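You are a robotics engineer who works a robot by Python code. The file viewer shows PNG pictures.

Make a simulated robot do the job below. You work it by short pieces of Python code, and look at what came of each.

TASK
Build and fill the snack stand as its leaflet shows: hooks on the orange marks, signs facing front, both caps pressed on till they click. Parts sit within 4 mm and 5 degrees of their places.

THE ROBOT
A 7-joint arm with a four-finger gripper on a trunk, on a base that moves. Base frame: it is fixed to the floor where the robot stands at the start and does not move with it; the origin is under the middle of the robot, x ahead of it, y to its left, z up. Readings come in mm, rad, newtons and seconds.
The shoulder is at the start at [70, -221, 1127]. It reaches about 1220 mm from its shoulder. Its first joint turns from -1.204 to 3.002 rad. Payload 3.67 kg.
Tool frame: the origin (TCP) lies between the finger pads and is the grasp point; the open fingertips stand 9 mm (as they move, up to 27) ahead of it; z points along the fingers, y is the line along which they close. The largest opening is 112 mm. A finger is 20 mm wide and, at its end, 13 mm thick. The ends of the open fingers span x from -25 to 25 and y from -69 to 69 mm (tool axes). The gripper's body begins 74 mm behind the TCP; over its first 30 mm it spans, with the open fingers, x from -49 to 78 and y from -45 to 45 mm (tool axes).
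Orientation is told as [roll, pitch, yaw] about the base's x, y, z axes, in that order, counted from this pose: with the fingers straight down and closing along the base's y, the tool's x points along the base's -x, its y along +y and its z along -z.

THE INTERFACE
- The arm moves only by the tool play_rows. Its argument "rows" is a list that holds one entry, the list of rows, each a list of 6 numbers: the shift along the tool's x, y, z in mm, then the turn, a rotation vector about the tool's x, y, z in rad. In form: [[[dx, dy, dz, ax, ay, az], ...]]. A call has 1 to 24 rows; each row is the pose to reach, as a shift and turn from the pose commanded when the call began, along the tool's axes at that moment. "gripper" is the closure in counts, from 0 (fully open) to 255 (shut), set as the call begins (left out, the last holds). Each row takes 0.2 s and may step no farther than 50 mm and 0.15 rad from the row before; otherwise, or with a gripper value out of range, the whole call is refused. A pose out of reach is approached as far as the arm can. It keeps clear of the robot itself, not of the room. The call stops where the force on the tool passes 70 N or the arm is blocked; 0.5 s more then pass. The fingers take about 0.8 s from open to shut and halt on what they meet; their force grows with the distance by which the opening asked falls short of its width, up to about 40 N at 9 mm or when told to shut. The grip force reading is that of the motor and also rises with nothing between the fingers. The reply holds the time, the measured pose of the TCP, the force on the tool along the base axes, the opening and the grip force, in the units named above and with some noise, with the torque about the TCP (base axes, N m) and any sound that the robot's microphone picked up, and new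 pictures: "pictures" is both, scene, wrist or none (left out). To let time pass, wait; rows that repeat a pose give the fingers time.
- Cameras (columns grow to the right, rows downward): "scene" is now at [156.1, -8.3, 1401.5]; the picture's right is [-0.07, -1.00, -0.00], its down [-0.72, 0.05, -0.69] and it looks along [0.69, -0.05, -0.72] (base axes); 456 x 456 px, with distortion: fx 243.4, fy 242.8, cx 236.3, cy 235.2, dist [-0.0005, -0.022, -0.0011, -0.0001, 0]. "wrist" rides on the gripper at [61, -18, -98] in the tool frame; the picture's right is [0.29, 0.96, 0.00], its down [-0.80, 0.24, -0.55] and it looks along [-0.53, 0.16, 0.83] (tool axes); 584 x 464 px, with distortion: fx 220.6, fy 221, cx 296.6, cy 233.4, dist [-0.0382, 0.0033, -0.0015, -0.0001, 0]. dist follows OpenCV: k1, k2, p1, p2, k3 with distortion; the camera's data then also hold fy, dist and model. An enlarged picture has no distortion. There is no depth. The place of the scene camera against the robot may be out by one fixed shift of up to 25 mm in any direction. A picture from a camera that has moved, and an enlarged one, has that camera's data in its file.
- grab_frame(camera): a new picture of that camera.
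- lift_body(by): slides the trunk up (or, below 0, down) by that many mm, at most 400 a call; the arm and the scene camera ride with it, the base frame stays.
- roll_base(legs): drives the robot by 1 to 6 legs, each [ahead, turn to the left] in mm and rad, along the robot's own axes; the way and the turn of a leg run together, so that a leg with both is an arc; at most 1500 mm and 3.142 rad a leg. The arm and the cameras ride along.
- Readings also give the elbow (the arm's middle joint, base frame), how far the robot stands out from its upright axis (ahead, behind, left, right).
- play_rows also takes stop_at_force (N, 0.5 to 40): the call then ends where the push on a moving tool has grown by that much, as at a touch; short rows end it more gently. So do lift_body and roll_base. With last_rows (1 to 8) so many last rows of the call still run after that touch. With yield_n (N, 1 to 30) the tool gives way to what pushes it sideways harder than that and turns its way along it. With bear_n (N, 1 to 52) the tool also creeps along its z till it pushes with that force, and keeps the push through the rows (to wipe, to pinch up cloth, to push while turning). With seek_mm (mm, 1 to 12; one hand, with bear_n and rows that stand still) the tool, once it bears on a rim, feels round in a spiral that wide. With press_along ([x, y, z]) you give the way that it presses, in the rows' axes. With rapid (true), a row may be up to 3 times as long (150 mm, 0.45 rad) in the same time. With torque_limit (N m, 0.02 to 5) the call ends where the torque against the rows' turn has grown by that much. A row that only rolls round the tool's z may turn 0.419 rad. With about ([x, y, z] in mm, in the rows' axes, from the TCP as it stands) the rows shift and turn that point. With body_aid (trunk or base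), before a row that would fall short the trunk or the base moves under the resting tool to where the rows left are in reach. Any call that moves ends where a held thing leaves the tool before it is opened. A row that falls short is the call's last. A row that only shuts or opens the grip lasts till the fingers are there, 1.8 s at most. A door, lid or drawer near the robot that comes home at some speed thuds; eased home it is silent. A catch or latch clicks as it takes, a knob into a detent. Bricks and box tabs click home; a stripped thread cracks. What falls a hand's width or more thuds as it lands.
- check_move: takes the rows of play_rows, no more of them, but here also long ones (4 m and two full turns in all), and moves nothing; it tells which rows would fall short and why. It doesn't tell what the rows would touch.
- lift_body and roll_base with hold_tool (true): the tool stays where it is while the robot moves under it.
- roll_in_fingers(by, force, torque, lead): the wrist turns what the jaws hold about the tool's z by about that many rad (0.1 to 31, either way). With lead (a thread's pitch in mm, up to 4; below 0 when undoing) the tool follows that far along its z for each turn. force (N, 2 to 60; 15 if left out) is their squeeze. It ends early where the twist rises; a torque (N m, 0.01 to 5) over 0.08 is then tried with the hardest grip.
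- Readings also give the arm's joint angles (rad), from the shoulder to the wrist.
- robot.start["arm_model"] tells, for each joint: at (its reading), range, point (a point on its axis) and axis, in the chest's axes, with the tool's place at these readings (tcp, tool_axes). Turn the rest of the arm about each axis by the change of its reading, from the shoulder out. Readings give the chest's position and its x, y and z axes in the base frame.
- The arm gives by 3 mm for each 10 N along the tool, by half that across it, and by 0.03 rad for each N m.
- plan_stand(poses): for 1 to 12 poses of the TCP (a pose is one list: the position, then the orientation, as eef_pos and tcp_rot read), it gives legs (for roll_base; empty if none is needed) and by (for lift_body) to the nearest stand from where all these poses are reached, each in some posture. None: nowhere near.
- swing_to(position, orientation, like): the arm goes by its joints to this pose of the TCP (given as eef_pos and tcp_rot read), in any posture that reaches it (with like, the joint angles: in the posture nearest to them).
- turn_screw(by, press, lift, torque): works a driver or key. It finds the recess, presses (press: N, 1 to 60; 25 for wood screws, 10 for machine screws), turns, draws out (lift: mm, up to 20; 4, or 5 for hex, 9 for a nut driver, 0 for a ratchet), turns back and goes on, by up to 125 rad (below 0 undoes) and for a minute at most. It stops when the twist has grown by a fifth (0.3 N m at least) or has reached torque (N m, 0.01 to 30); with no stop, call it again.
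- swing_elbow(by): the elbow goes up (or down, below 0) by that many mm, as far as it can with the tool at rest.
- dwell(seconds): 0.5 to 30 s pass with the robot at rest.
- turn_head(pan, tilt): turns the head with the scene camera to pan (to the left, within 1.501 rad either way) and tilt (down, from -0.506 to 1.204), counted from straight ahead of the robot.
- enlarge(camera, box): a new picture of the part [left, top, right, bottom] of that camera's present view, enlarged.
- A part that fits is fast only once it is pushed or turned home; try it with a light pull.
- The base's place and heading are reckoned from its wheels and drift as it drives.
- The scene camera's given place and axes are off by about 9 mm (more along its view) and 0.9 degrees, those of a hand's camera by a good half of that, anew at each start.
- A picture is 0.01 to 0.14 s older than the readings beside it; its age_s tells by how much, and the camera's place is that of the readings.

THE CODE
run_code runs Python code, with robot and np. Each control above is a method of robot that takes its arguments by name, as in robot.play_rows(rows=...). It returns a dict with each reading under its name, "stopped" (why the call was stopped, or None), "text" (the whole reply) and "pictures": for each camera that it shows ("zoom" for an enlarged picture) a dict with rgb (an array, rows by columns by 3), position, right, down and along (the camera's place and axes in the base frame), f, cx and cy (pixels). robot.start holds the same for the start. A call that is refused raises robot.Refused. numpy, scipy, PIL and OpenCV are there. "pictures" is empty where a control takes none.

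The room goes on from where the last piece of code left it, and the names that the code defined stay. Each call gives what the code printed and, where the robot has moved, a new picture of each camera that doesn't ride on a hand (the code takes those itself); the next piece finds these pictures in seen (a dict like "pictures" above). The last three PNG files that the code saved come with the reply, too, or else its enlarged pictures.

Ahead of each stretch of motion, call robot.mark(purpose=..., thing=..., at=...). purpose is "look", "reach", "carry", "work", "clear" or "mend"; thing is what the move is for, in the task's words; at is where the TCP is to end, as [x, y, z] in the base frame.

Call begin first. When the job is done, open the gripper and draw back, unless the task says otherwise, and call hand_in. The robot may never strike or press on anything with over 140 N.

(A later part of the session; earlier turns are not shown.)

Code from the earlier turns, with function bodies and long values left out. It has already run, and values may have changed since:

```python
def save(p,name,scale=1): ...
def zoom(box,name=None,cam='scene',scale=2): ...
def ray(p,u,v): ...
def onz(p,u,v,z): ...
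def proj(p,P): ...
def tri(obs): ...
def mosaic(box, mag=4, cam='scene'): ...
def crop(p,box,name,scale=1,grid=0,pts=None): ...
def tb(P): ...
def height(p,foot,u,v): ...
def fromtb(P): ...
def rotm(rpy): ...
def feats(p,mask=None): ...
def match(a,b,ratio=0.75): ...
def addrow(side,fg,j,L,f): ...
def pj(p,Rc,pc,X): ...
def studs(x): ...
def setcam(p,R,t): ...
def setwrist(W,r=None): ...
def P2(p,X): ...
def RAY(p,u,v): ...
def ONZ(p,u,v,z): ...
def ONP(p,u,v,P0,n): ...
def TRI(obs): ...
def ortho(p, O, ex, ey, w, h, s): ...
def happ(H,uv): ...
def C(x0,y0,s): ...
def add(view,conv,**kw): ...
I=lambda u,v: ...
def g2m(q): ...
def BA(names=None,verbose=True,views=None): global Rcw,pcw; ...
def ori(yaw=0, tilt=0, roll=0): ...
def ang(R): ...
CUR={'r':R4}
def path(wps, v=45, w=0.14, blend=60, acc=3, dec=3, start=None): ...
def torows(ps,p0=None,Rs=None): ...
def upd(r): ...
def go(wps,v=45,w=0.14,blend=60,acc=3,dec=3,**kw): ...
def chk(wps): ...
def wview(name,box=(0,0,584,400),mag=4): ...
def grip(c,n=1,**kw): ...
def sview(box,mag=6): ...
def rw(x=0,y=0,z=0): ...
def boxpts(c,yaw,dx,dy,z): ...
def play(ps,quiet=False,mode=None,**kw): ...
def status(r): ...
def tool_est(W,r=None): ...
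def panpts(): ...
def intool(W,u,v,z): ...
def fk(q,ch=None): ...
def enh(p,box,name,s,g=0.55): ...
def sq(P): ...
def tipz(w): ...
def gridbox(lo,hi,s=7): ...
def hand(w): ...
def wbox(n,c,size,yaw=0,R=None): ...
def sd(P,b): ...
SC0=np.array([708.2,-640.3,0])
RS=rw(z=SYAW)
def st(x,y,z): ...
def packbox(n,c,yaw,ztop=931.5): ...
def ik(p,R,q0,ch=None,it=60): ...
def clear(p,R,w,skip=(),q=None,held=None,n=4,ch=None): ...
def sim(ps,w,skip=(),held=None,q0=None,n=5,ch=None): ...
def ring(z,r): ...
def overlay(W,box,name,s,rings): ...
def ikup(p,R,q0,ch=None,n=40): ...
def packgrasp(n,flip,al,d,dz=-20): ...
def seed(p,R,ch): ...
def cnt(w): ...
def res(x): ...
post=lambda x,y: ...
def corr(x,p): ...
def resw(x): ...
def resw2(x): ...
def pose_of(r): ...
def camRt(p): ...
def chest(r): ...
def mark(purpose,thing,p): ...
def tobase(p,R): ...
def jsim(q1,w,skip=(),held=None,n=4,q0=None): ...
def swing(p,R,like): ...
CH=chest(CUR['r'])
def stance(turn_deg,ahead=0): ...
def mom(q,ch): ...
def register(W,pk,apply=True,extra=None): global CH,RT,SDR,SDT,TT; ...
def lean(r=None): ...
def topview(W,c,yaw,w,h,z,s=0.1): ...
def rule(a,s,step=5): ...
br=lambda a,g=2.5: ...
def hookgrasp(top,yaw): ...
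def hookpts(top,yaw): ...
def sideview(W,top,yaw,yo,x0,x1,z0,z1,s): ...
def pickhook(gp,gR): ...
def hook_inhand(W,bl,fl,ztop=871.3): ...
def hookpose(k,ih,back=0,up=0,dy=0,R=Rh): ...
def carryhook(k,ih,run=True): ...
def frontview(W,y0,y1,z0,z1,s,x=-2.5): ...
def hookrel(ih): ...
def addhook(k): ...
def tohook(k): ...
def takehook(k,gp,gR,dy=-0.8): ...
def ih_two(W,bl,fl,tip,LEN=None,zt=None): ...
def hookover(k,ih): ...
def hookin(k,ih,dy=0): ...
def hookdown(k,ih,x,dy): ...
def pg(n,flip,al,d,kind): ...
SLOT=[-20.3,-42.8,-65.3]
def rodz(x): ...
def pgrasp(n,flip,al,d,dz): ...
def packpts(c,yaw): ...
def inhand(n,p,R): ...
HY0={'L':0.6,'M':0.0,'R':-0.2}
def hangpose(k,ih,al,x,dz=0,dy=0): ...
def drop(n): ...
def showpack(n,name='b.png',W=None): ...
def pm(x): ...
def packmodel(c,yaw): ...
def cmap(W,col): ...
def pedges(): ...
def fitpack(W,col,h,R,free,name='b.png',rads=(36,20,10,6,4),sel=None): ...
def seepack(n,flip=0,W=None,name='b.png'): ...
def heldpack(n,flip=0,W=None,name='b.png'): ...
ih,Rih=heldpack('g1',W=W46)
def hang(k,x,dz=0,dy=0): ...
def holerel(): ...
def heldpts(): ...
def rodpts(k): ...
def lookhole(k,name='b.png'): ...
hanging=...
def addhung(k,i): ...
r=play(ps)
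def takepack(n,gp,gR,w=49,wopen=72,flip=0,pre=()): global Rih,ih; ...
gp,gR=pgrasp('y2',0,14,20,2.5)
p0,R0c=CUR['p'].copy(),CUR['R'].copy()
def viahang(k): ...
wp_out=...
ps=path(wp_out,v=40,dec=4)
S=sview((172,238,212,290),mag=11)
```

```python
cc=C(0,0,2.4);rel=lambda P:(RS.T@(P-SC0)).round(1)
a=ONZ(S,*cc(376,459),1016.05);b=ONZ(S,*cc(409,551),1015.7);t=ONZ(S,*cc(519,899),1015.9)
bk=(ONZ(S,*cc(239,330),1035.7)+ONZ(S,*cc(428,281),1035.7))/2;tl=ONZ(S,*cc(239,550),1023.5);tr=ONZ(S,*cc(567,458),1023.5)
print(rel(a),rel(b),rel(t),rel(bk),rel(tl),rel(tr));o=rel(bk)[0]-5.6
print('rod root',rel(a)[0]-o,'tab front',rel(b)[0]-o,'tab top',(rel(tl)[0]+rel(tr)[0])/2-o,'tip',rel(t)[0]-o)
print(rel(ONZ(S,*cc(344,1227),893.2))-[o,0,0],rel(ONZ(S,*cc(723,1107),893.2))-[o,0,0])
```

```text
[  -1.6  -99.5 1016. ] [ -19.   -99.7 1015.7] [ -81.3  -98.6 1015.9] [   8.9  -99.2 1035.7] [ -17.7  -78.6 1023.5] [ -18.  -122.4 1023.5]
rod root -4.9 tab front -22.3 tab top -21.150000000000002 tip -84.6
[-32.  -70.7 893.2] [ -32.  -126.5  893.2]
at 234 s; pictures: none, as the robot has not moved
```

```python
DX=1.3;HY0.update(M=0.6,L=1.0)
def carry(wps,k,i,label,w=55,skip=(),v=40):
    ps=path(wps,v=v,dec=4);q=sim(ps,w,held=heldpts(),skip=('held:table',)+tuple(skip),n=6)
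    t=robot.check_move(rows=[torows(ps[-24:])])['text'];print(t)
    if not t.startswith('every'): return
    mark('carry',label,hang(k,SLOT[i],-4)[0]);r=play(ps);print(r['joint angles'],lean());return lookhole(k)
wp_out=[(p0+[0,0,70],R0c,40),(np.array([590,-885,1070.]),ori(-20,14),60),(np.array([567,-770,1060.]),ori(-4,14),50)]+viahang('M')
W52=carry(wp_out,'M',0,'yellow packet, row 1')
```

```text
15 rows; ik err 5.6 q [ 2.31 -0.39  0.19  2.08 -0.17  0.06  0.65] [(7.3, 'held', 'hookM', 12), (11.4, 'finger', 'hookM', 12), (12.5, 'held', 'hookR', 10), (15.7, 'finger', 'hookR', 11), (19.2, 'cam', 'leaflet', 14), (26.6, 'forearm', 'capR', 0)]
every row is in reach
t=240.5 p [ 583.1 -634.1 1003.7] ypr [-2.21 14.3   0.45] F [-0.2  0.4 -1. ] T [ 0.01 -0.01 -0.04] w 55.3 gf 20.1 stop: None {}
[2.208, -0.072, 0.401, 2.08, -1.833, -0.358, 2.107] 0.02
hole [-103.1    2.  1015. ]
at 241 s; pictures: scene, b.png
```

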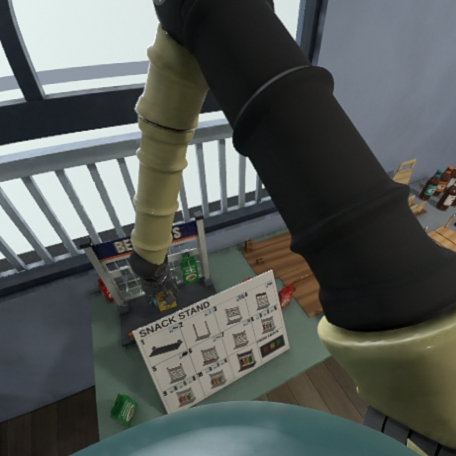

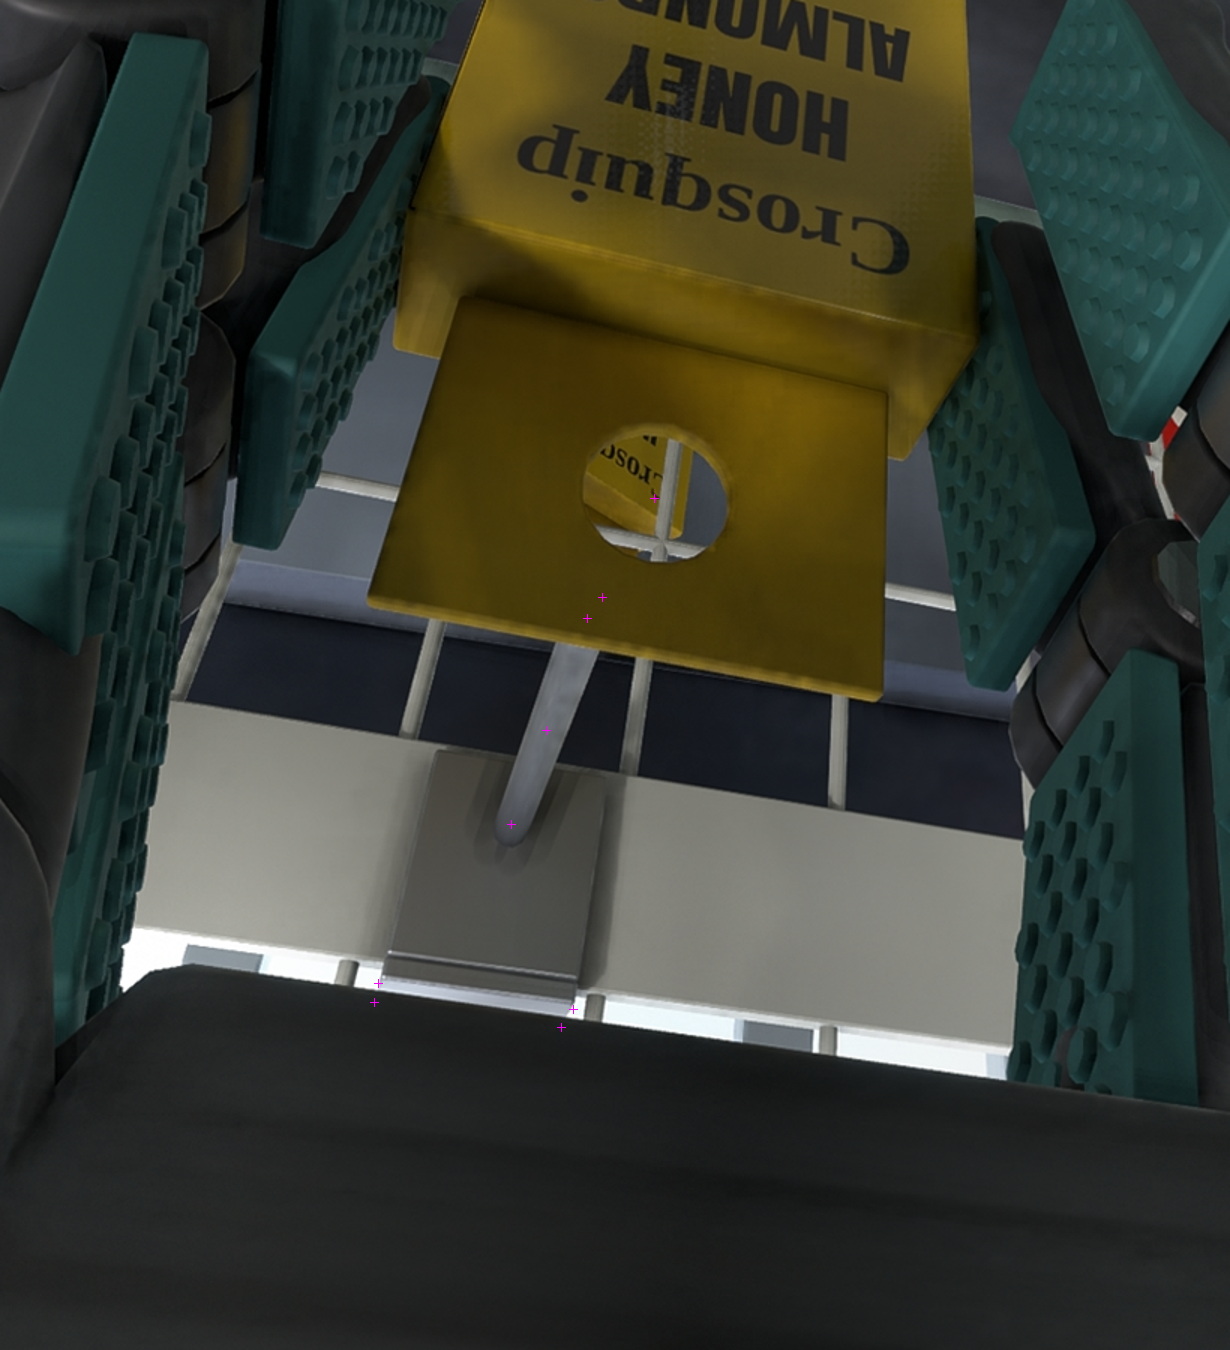

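```python
def thread(k,i,col,label,wopen=64,dz=0,dy=0,dx=0):
    x=SLOT[i]+DX+dx
    wps=[(*hang(k,-91,-0.6+dz,dy),4),(*hang(k,-84,-0.6+dz,dy),4)]
    if i<2: wps+=[(*hang(k,-70,dz,dy),6),(*hang(k,x-8,dz,dy),6)]
    else: wps+=[(*hang(k,-72,-0.8+dz,dy),4)]
    r=go(wps+[hang(k,x,-4.0+dz,dy)],v=5,acc=1,dec=2,stop_at_force=3)
    W=lookhole(k)
    if r['stopped']: return False
    mark('clear',label,CUR['p']+[-25,0,70]);r=grip(cnt(wopen));W=wview(None,(100,0,500,420));hanging(W,k,i,col);addhung(k,i);return True
thread('M',0,'y','yellow packet, row 1')
```

```text
t=245.0 p [ 667.3 -639.1  998.8] ypr [-2.06 14.6  -0.21] F [0.3 0.5 0.2] T [-0.01 -0.    0.02] w 55.3 gf 20.1 stop: stopped in row 18: the force on the tool changed by as much as was asked; the commanded po {}
hole [ -18.8    0.1 1010.3]
at 245 s; pictures: scene, b.png
```

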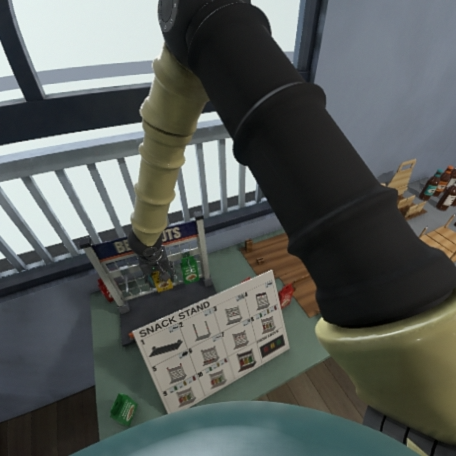

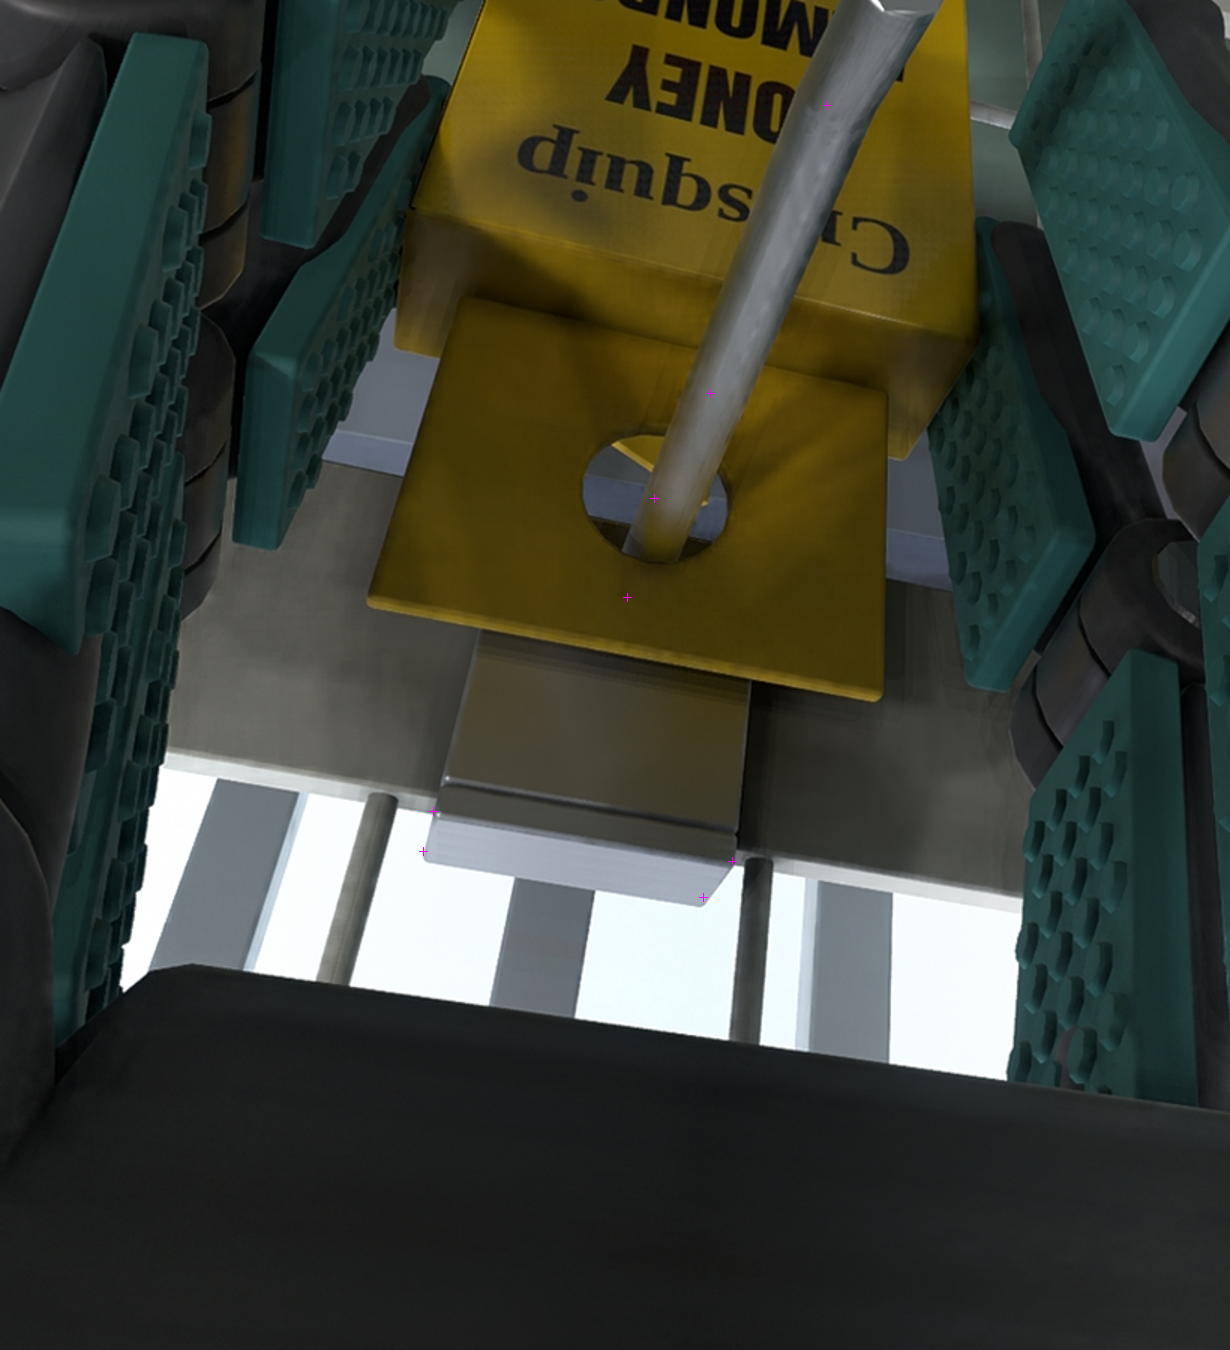

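```python
def release(k,i,col,label,wopen=64):
    mark('clear',label,CUR['p']+[-25,0,70]);r=grip(cnt(wopen));W=wview(None,(100,0,500,420));hanging(W,k,i,col);addhung(k,i)
def thread(k,i,col,label,wopen=64,dz=0,dy=0,dx=0):
    x=SLOT[i]+DX+dx
    wps=[(*hang(k,-91,-0.3+dz,dy),4),(*hang(k,-84,-0.3+dz,dy),4)]
    if i<2: wps+=[(*hang(k,-70,0.5+dz,dy),6),(*hang(k,x-8,0.3+dz,dy),6)]
    else: wps+=[(*hang(k,-72,0.3+dz,dy),4)]
    r=go(wps+[hang(k,x,-2.6+dz,dy)],v=5,acc=1,dec=2,stop_at_force=3)
    W=lookhole(k)
    if r['stopped']: return False
    release(k,i,col,label,wopen);return True
release('M',0,'y','yellow packet, row 1')
gp,gR=pgrasp('r2',0,14,20,2.5)
p0,R0c=CUR['p'].copy(),CUR['R'].copy()
wp_in=[(p0+[-14,0,45],R0c,20),(p0+[-50,-20,78],R0c,25),(np.array([585,-990,1060.]),ori(3,14),70),(gp+[20,-10,110],gR,30),(gp+[0,0,62],gR)]
ps=path(wp_in,v=42,dec=4);q=sim(ps,64,n=7)
q=sim(path([(gp,gR)],start=ps[-1],v=15),72,q0=q,n=4,skip=('r2','r2t'))
```

```text
t=245.6 p [ 667.6 -639.5  998.6] ypr [-2.06 14.59 -0.2 ] F [1.  0.4 0.8] T [-0.02  0.04  0.  ] w 64.4 gf 0.1 stop: None {'mean force': [0.0, 0.13, 0.61]}
fit: 73/78 pts, med 0.41 px, >2px 8; shift [-1.2 -0.6  2.5] ypr [-2.6  0.6 -0.2]
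hangs at [ -20.2   -0.  1011.2] rel ypr [-0.5  0.6 -0.2]
17 rows; ik err 0.2 q [ 2.36  0.84 -0.1   2.26 -2.34 -0.4   1.46] [(3.6, 'finger', 'pM0', 0), (8.4, 'finger', 'pM0t', 1), (11.5, 'finger', 'grid', 0), (15.4, 'body', 'grid', 0), (16.5, 'knuckle', 'pM0t', 0), (17.4, 'knuckle', 'leaflet', 12), (17.7, 'finger', 'r2t', 16)]
7 rows; ik err 0.2 q [ 2.18  0.93  0.02  2.19 -2.44 -0.46  1.49] [(25.5, 'knuckle', 'leaflet', 0), (31.6, 'finger', 'hookrail', 6), (33.9, 'finger', 'leaflet', 0), (35.8, 'body', 'leaflet', 0)]
at 246 s; pictures: scene, a.png
```

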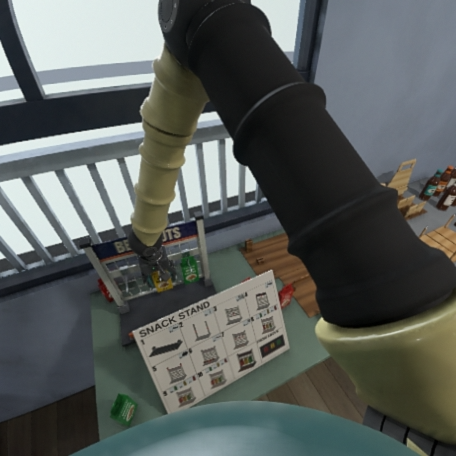

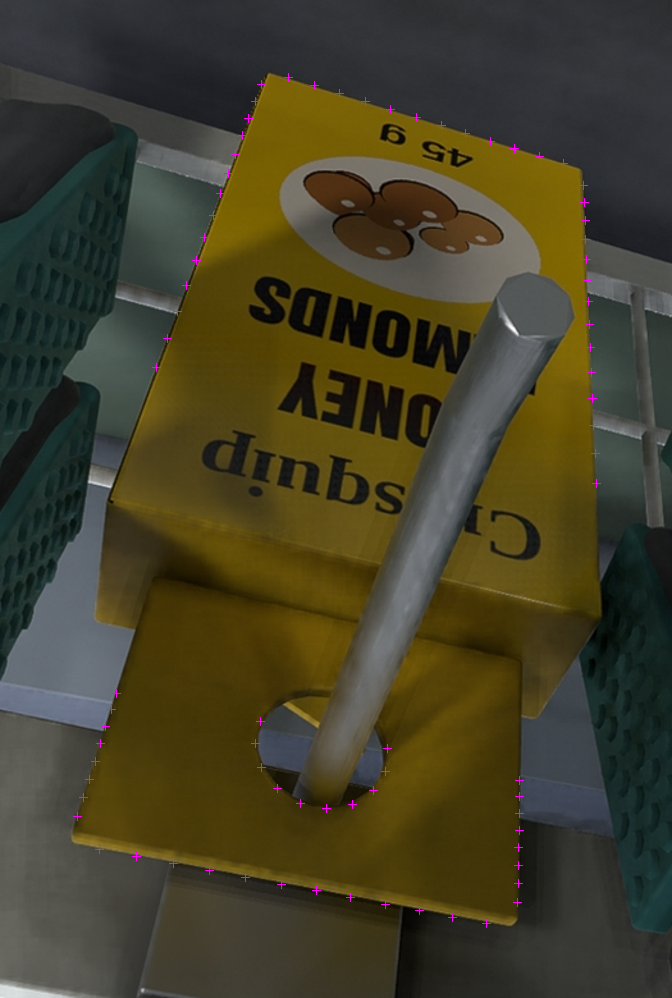

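```python
wp_in=[(p0+[-14,0,45],R0c,20),(p0+[-50,-20,78],R0c,25),(np.array([592,-1030,1060.]),ori(3,14),60),(gp+[22,-16,110],gR,25),(gp+[0,0,62],gR)]
ps=path(wp_in,v=42,dec=4);q=sim(ps[2:],64,n=4);print(mom(q,CH))
mark('reach','red packet, row 1',gp)
r=play(ps);print(r['joint angles'],lean())
W53=seepack('r2')
```

```text
16 rows; ik err 0.2 q [ 2.37  0.9  -0.07  2.26 -2.27 -0.45  1.35] [(17.7, 'finger', 'r2t', 15), (23.9, 'finger', 'hookM', 0), (29.3, 'knuckle', 'leaflet', 15), (30.9, 'finger', 'hookR', 3)]
[324.926 460.994]
t=249.8 p [  474.  -1044.5   966.5] ypr [ 7.46 14.21 -0.36] F [-0.6  0.6  0.2] T [ 0.01 -0.01 -0.01] w 64.4 gf 0.0 stop: None {}
[2.121, 0.065, -0.468, 2.262, -0.956, 0.564, 0.532] 0.02
fit: 78/78 pts, med 0.03 px, >2px 2; shift [ 0.  -1.   1.1] ypr [ 8. -0. -0.]
r2 (array([  492.274, -1042.474,   931.6  ]), np.float64(7.965363032722122))
at 250 s; pictures: scene, b.png
```

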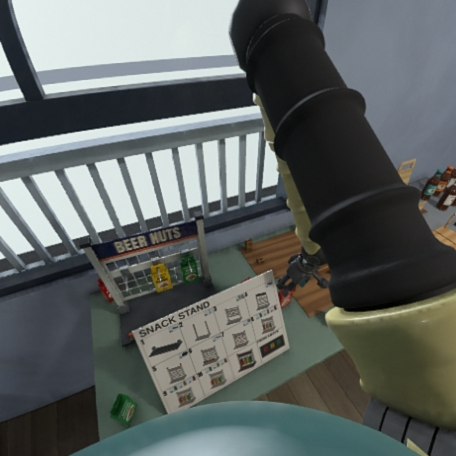

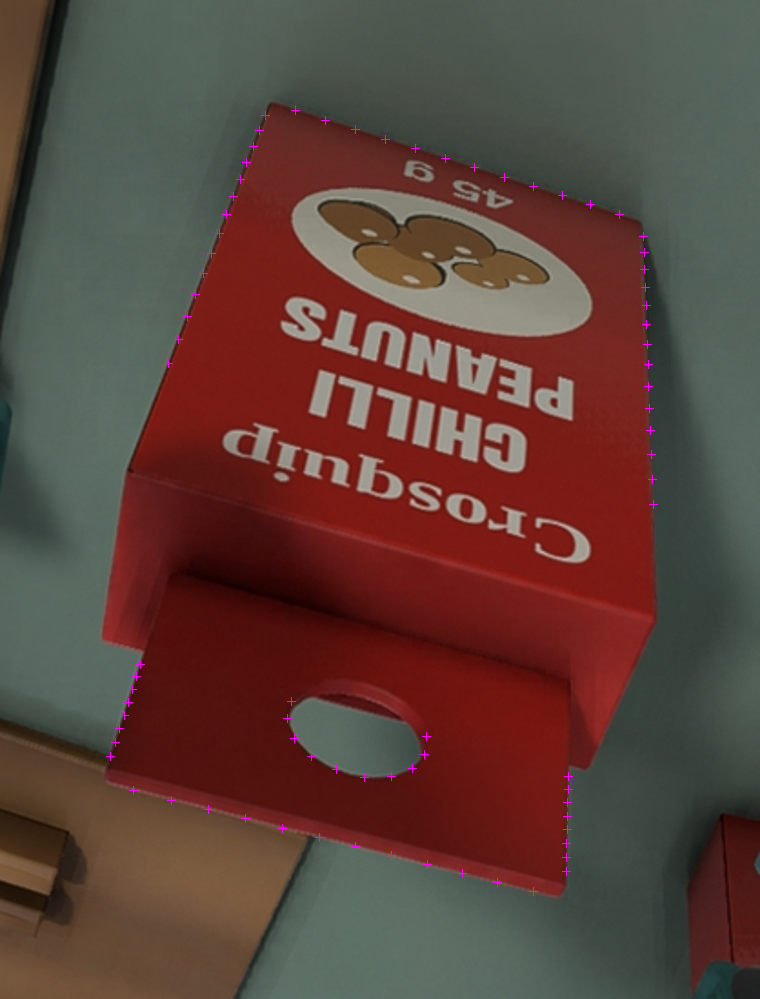

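```python
gp,gR=pgrasp('r2',0,14,20,2.5)
q=sim(path([(gp,gR)],v=15),72,n=5,skip=('r2','r2t'))
cl=clear(gp,gR,72,('r2','r2t'),q,None,1)[0][0]
if cl>15:
    takepack('r2',gp,gR)
    p0,R0c=CUR['p'].copy(),CUR['R'].copy()
    wp_out=[(p0+[8,-8,80],R0c,40),(np.array([575,-1035,1068.]),ori(4,14),55),(np.array([567,-770,1062.]),ori(-2,14),50),(np.array([570,-640,1055.]),ori(-2,14),50)]+viahang('L')
    ps=path(wp_out,v=42,dec=4);q=sim(ps,55,held=heldpts(),skip=('held:table',),n=8)
```

```text
7 rows; ik err 0.2 q [ 1.98  0.07 -0.45  2.19 -0.87  0.63  0.48] [(25.9, 'knuckle', 'leaflet', 0), (31.0, 'finger', 'hookrail', 6), (34.4, 'finger', 'leaflet', 0), (36.0, 'body', 'leaflet', 0), (64.1, 'knuckle', 'hookrail', 6)]
t=251.1 p [  471.6 -1044.9   903.4] ypr [ 8.29 13.97  0.55] F [-0.8 -0.4 -0.7] T [-0.02 -0.02  0.01] w 72.4 gf 0.0 stop: None {}
t=252.0 p [  471.6 -1044.8   903.2] ypr [ 8.31 14.04  0.41] F [ 1.6 -0.7  1.3] T [-0.03 -0.06  0.01] w 55.2 gf 23.6 stop: None {'mean force': [0.1, 0.01, 0.29]}
fit: 78/78 pts, med 0.52 px, >2px 5; shift [ 0.7  1.3 -1.1] ypr [ 8.2 -0.6  0. ]
in hand [-24.    0.5  -6.8] tool ypr for upright [-2.  14.7  0.4]
20 rows; ik err 28.6 q [ 2.28 -0.39  0.38  1.96 -1.4  -0.18  1.94] [(7.3, 'held', 'hookL', 17), (9.8, 'held', 'board', 0), (10.7, 'finger', 'hookL', 17), (14.3, 'finger', 'hookM', 16), (16.5, 'held', 'hookM', 15), (19.7, 'held', 'hookR', 12), (25.1, 'cam', 'leaflet', 19), (29.4, 'knuckle', 'hookL', 17)]
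at 252 s; pictures: scene, b.png
```

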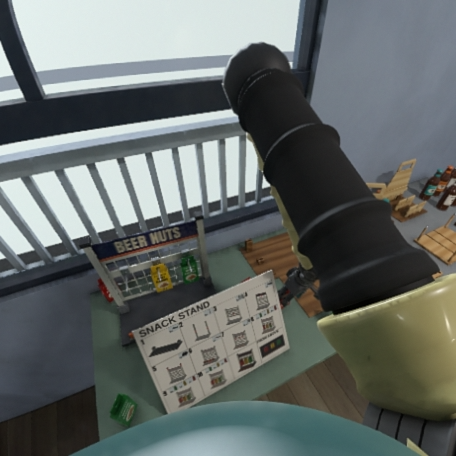

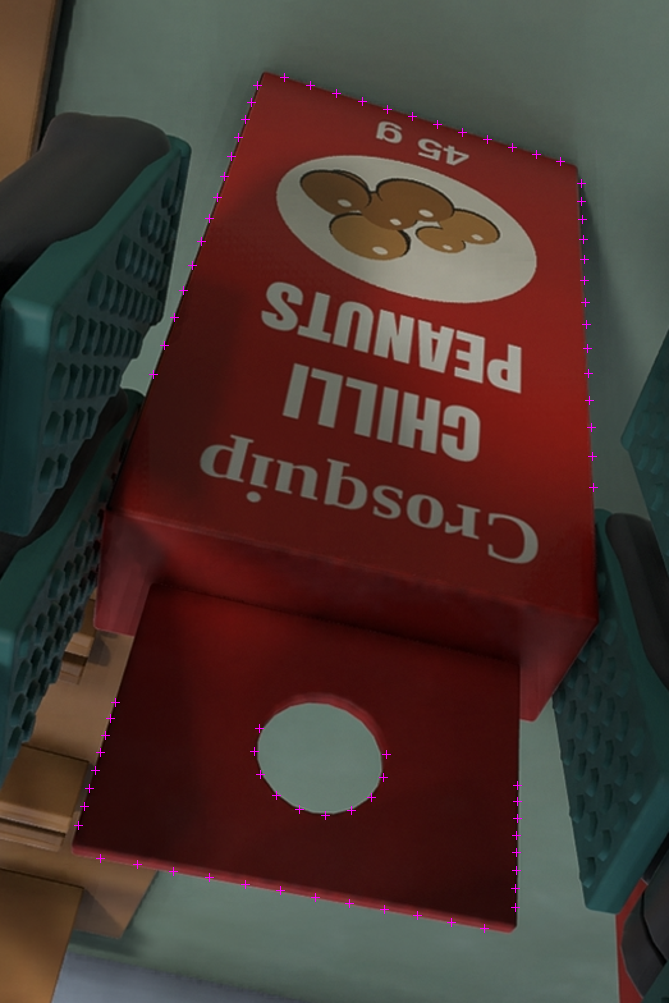

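```python
wp_out=[(p0+[8,-8,80],R0c,40),(np.array([572,-1035,1068.]),ori(4,14),55),(np.array([560,-770,1062.]),ori(-2,14),50),(np.array([563,-640,1055.]),ori(-2,14),50)]+viahang('L')
W54=carry(wp_out,'L',0,'red packet, row 1')
```

```text
21 rows; ik err 30.0 q [ 2.28 -0.39  0.38  1.96 -1.4  -0.18  1.94] [(7.3, 'held', 'hookL', 18), (9.1, 'held', 'board', 0), (11.1, 'finger', 'hookL', 18), (16.7, 'finger', 'hookM', 17), (19.5, 'held', 'hookM', 16), (25.1, 'cam', 'leaflet', 20)]
every row is in reach
t=260.6 p [ 587.6 -532.  1002.5] ypr [-2.   14.85  0.31] F [-0.9  0.1 -0.4] T [-0.    0.06 -0.02] w 55.2 gf 22.8 stop: None {}
[2.15, -0.143, 0.553, 1.963, 1.511, 0.482, -1.15] 0.0
hole [-103.   104.3 1015.3]
at 261 s; pictures: scene, b.png
```

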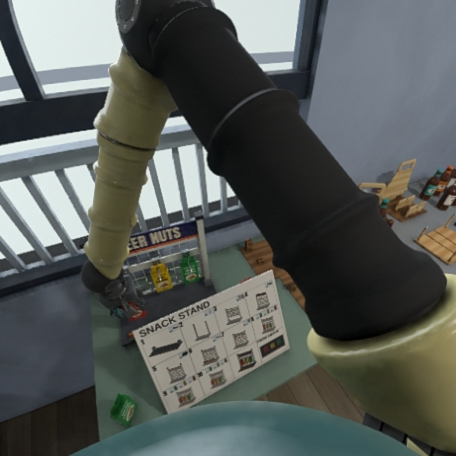

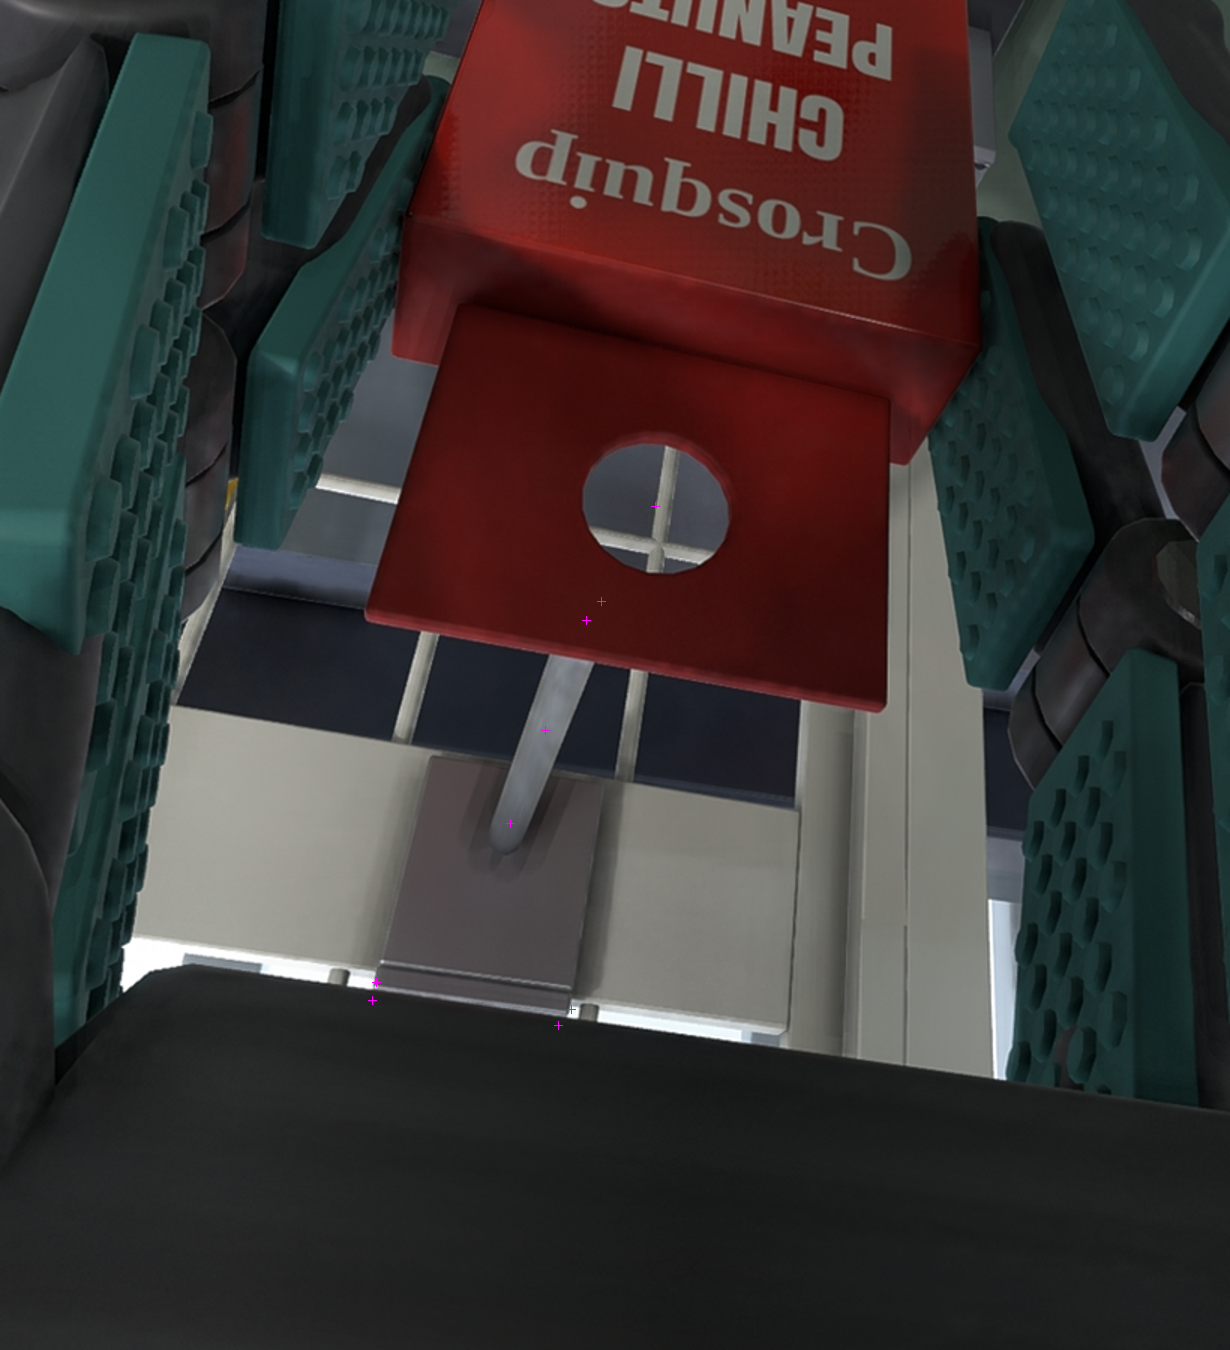

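```python
thread('L',0,'r','red packet, row 1',dy=-0.2);print(CUR['r']['joint angles'])
```

```text
t=264.6 p [ 672.4 -537.9  998.6] ypr [-2.04 14.75  0.24] F [ 0.6 -0.1 -0.3] T [-0.01  0.01  0.01] w 55.2 gf 22.6 stop: None {}
hole [ -18.   101.5 1011.3]
t=265.4 p [ 671.8 -537.9  998.7] ypr [-2.05 14.28  0.55] F [ 0.6  1.  -0.1] T [ 0.01 -0.02  0.  ] w 63.6 gf 0.0 stop: None {'mean force': [-0.35, 0.0, -0.35]}
fit: 72/78 pts, med 0.07 px, >2px 4; shift [-2.  -1.1  2.4] ypr [-2.2  0.4  0.3]
hangs at [ -20.9  101.6 1011.1] rel ypr [-0.1  0.4  0.3]
[2.061, -0.063, 0.567, 1.777, 1.696, 0.538, -1.475]
at 265 s; pictures: scene, b.png, a.png
```

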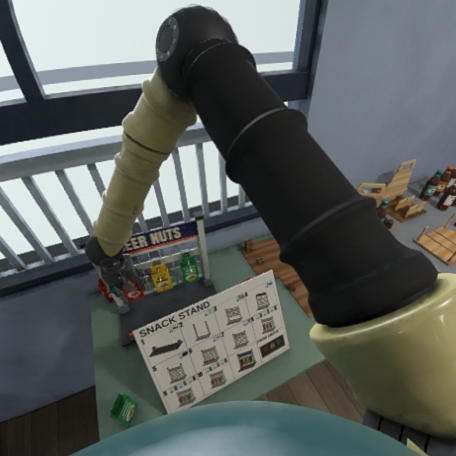

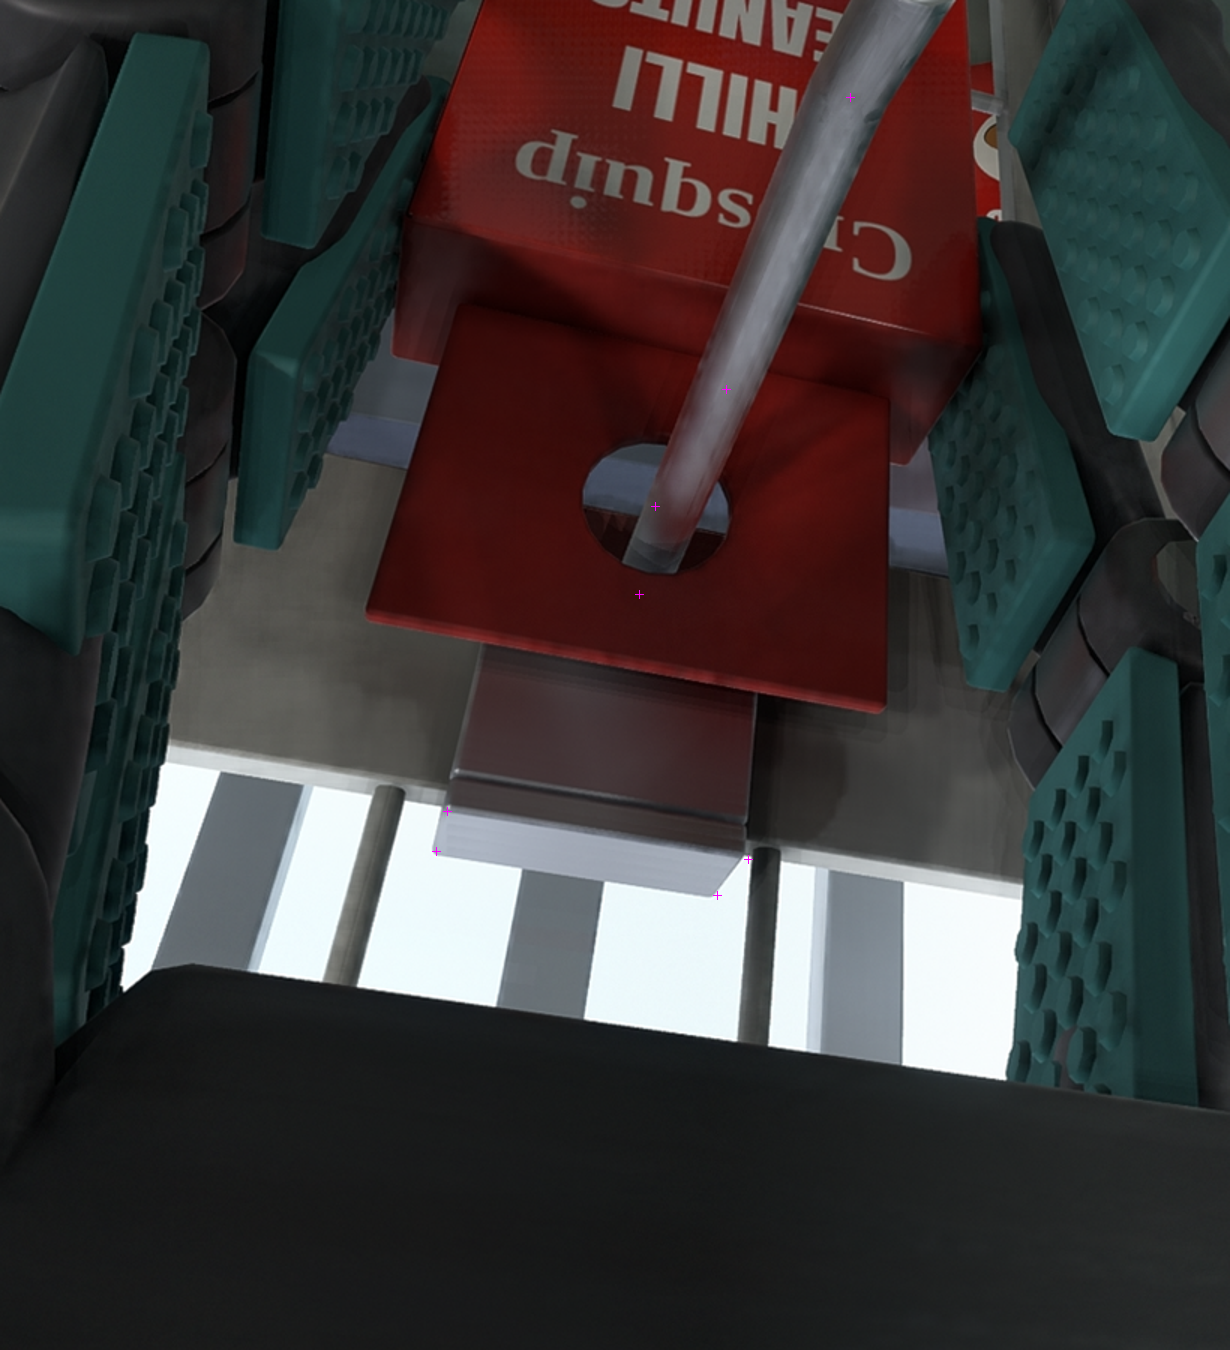

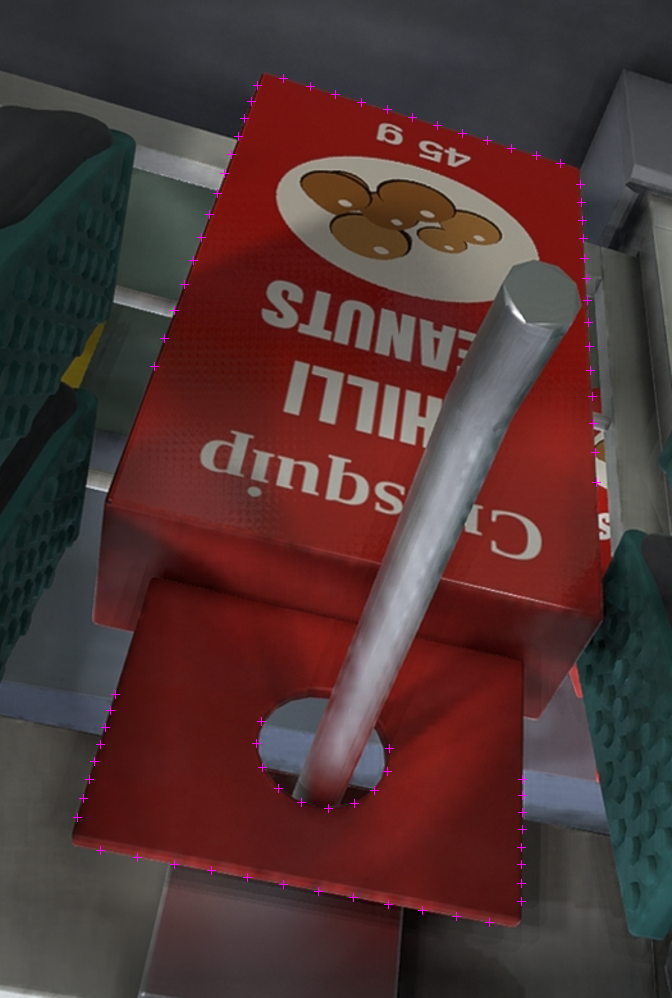

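```python
def leave(): 
    p0,R0c=CUR['p'].copy(),CUR['R'].copy();return [(p0+[-14,0,45],R0c,20),(p0+[-50,-20,78],R0c,25)]
def reach(n,wps,gp,label,w=64,run=True,v=44):
    ps=path(wps,v=v,dec=4);q=sim(ps[2:],w,n=6);print('moment',mom(q,CH).round())
    t=robot.check_move(rows=[torows(ps[-24:])])['text'];print(t)
    if not run or not t.startswith('every'): return
    mark('reach',label,gp);r=play(ps);print(r['joint angles'],lean(),mom(np.array(r['joint angles']),CH).round());return seepack(n)
gp,gR=pgrasp('g3',0,14,20,2.5)
wp_in=leave()+[(np.array([580,-1000,1080.]),ori(-35,14),100),(gp+[40,10,130],ori(-85,14),50),(gp+[0,0,62],gR)]
reach('g3',wp_in,gp,'green packet, row 2',run=False)
```

```text
21 rows; ik err 0.2 q [ 2.54  0.93 -0.37  2.31  1.06  0.68 -0.3 ] [(17.7, 'finger', 'g3t', 20), (26.1, 'finger', 'hookL', 0), (35.0, 'finger', 'hookM', 1), (37.6, 'finger', 'hookR', 5), (39.4, 'finger', 'pL0t', 0), (41.5, 'finger', 'g3', 20)]
moment [273. 496.]
every row is in reach
at 265 s; pictures: scene
```

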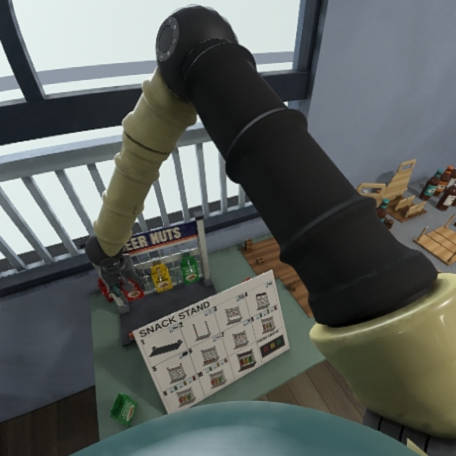

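```python
print('hook R moment',mom(np.array([2.26,0.871,-0.305,1.819,-0.894,-0.195,-0.045]),CH).round())
W55=reach('g3',wp_in,gp,'green packet, row 2')
S=sview((100,215,230,320),mag=8);crop(S,(0,0,S['rgb'].shape[1],S['rgb'].shape[0]),'a.png',1.4)
```

```text
hook R moment [348. 546.]
21 rows; ik err 0.2 q [ 2.54  0.93 -0.37  2.31  1.06  0.68 -0.3 ] [(17.7, 'finger', 'g3t', 20), (26.1, 'finger', 'hookL', 0), (35.0, 'finger', 'hookM', 1), (37.6, 'finger', 'hookR', 5), (39.4, 'finger', 'pL0t', 0), (41.5, 'finger', 'g3', 20)]
moment [273. 496.]
every row is in reach
t=271.1 p [  348.5 -1164.5   965.6] ypr [-95.53  13.95  -0.23] F [-0.4 -0.2  0.5] T [-0.02 -0.01 -0.02] w 63.6 gf 0.1 stop: None {}
[2.536, 0.923, -0.365, 2.304, 1.072, 0.675, -0.302] 0.03 [275. 496.]
fit: 78/78 pts, med 0.08 px, >2px 2; shift [ 0.1 -0.3 -0.1] ypr [-96.   -0.1  -0. ]
g3 (array([  345.893, -1184.134,   931.6  ]), np.float64(-95.97461533682078))
at 271 s; pictures: scene, b.png, a.png
```

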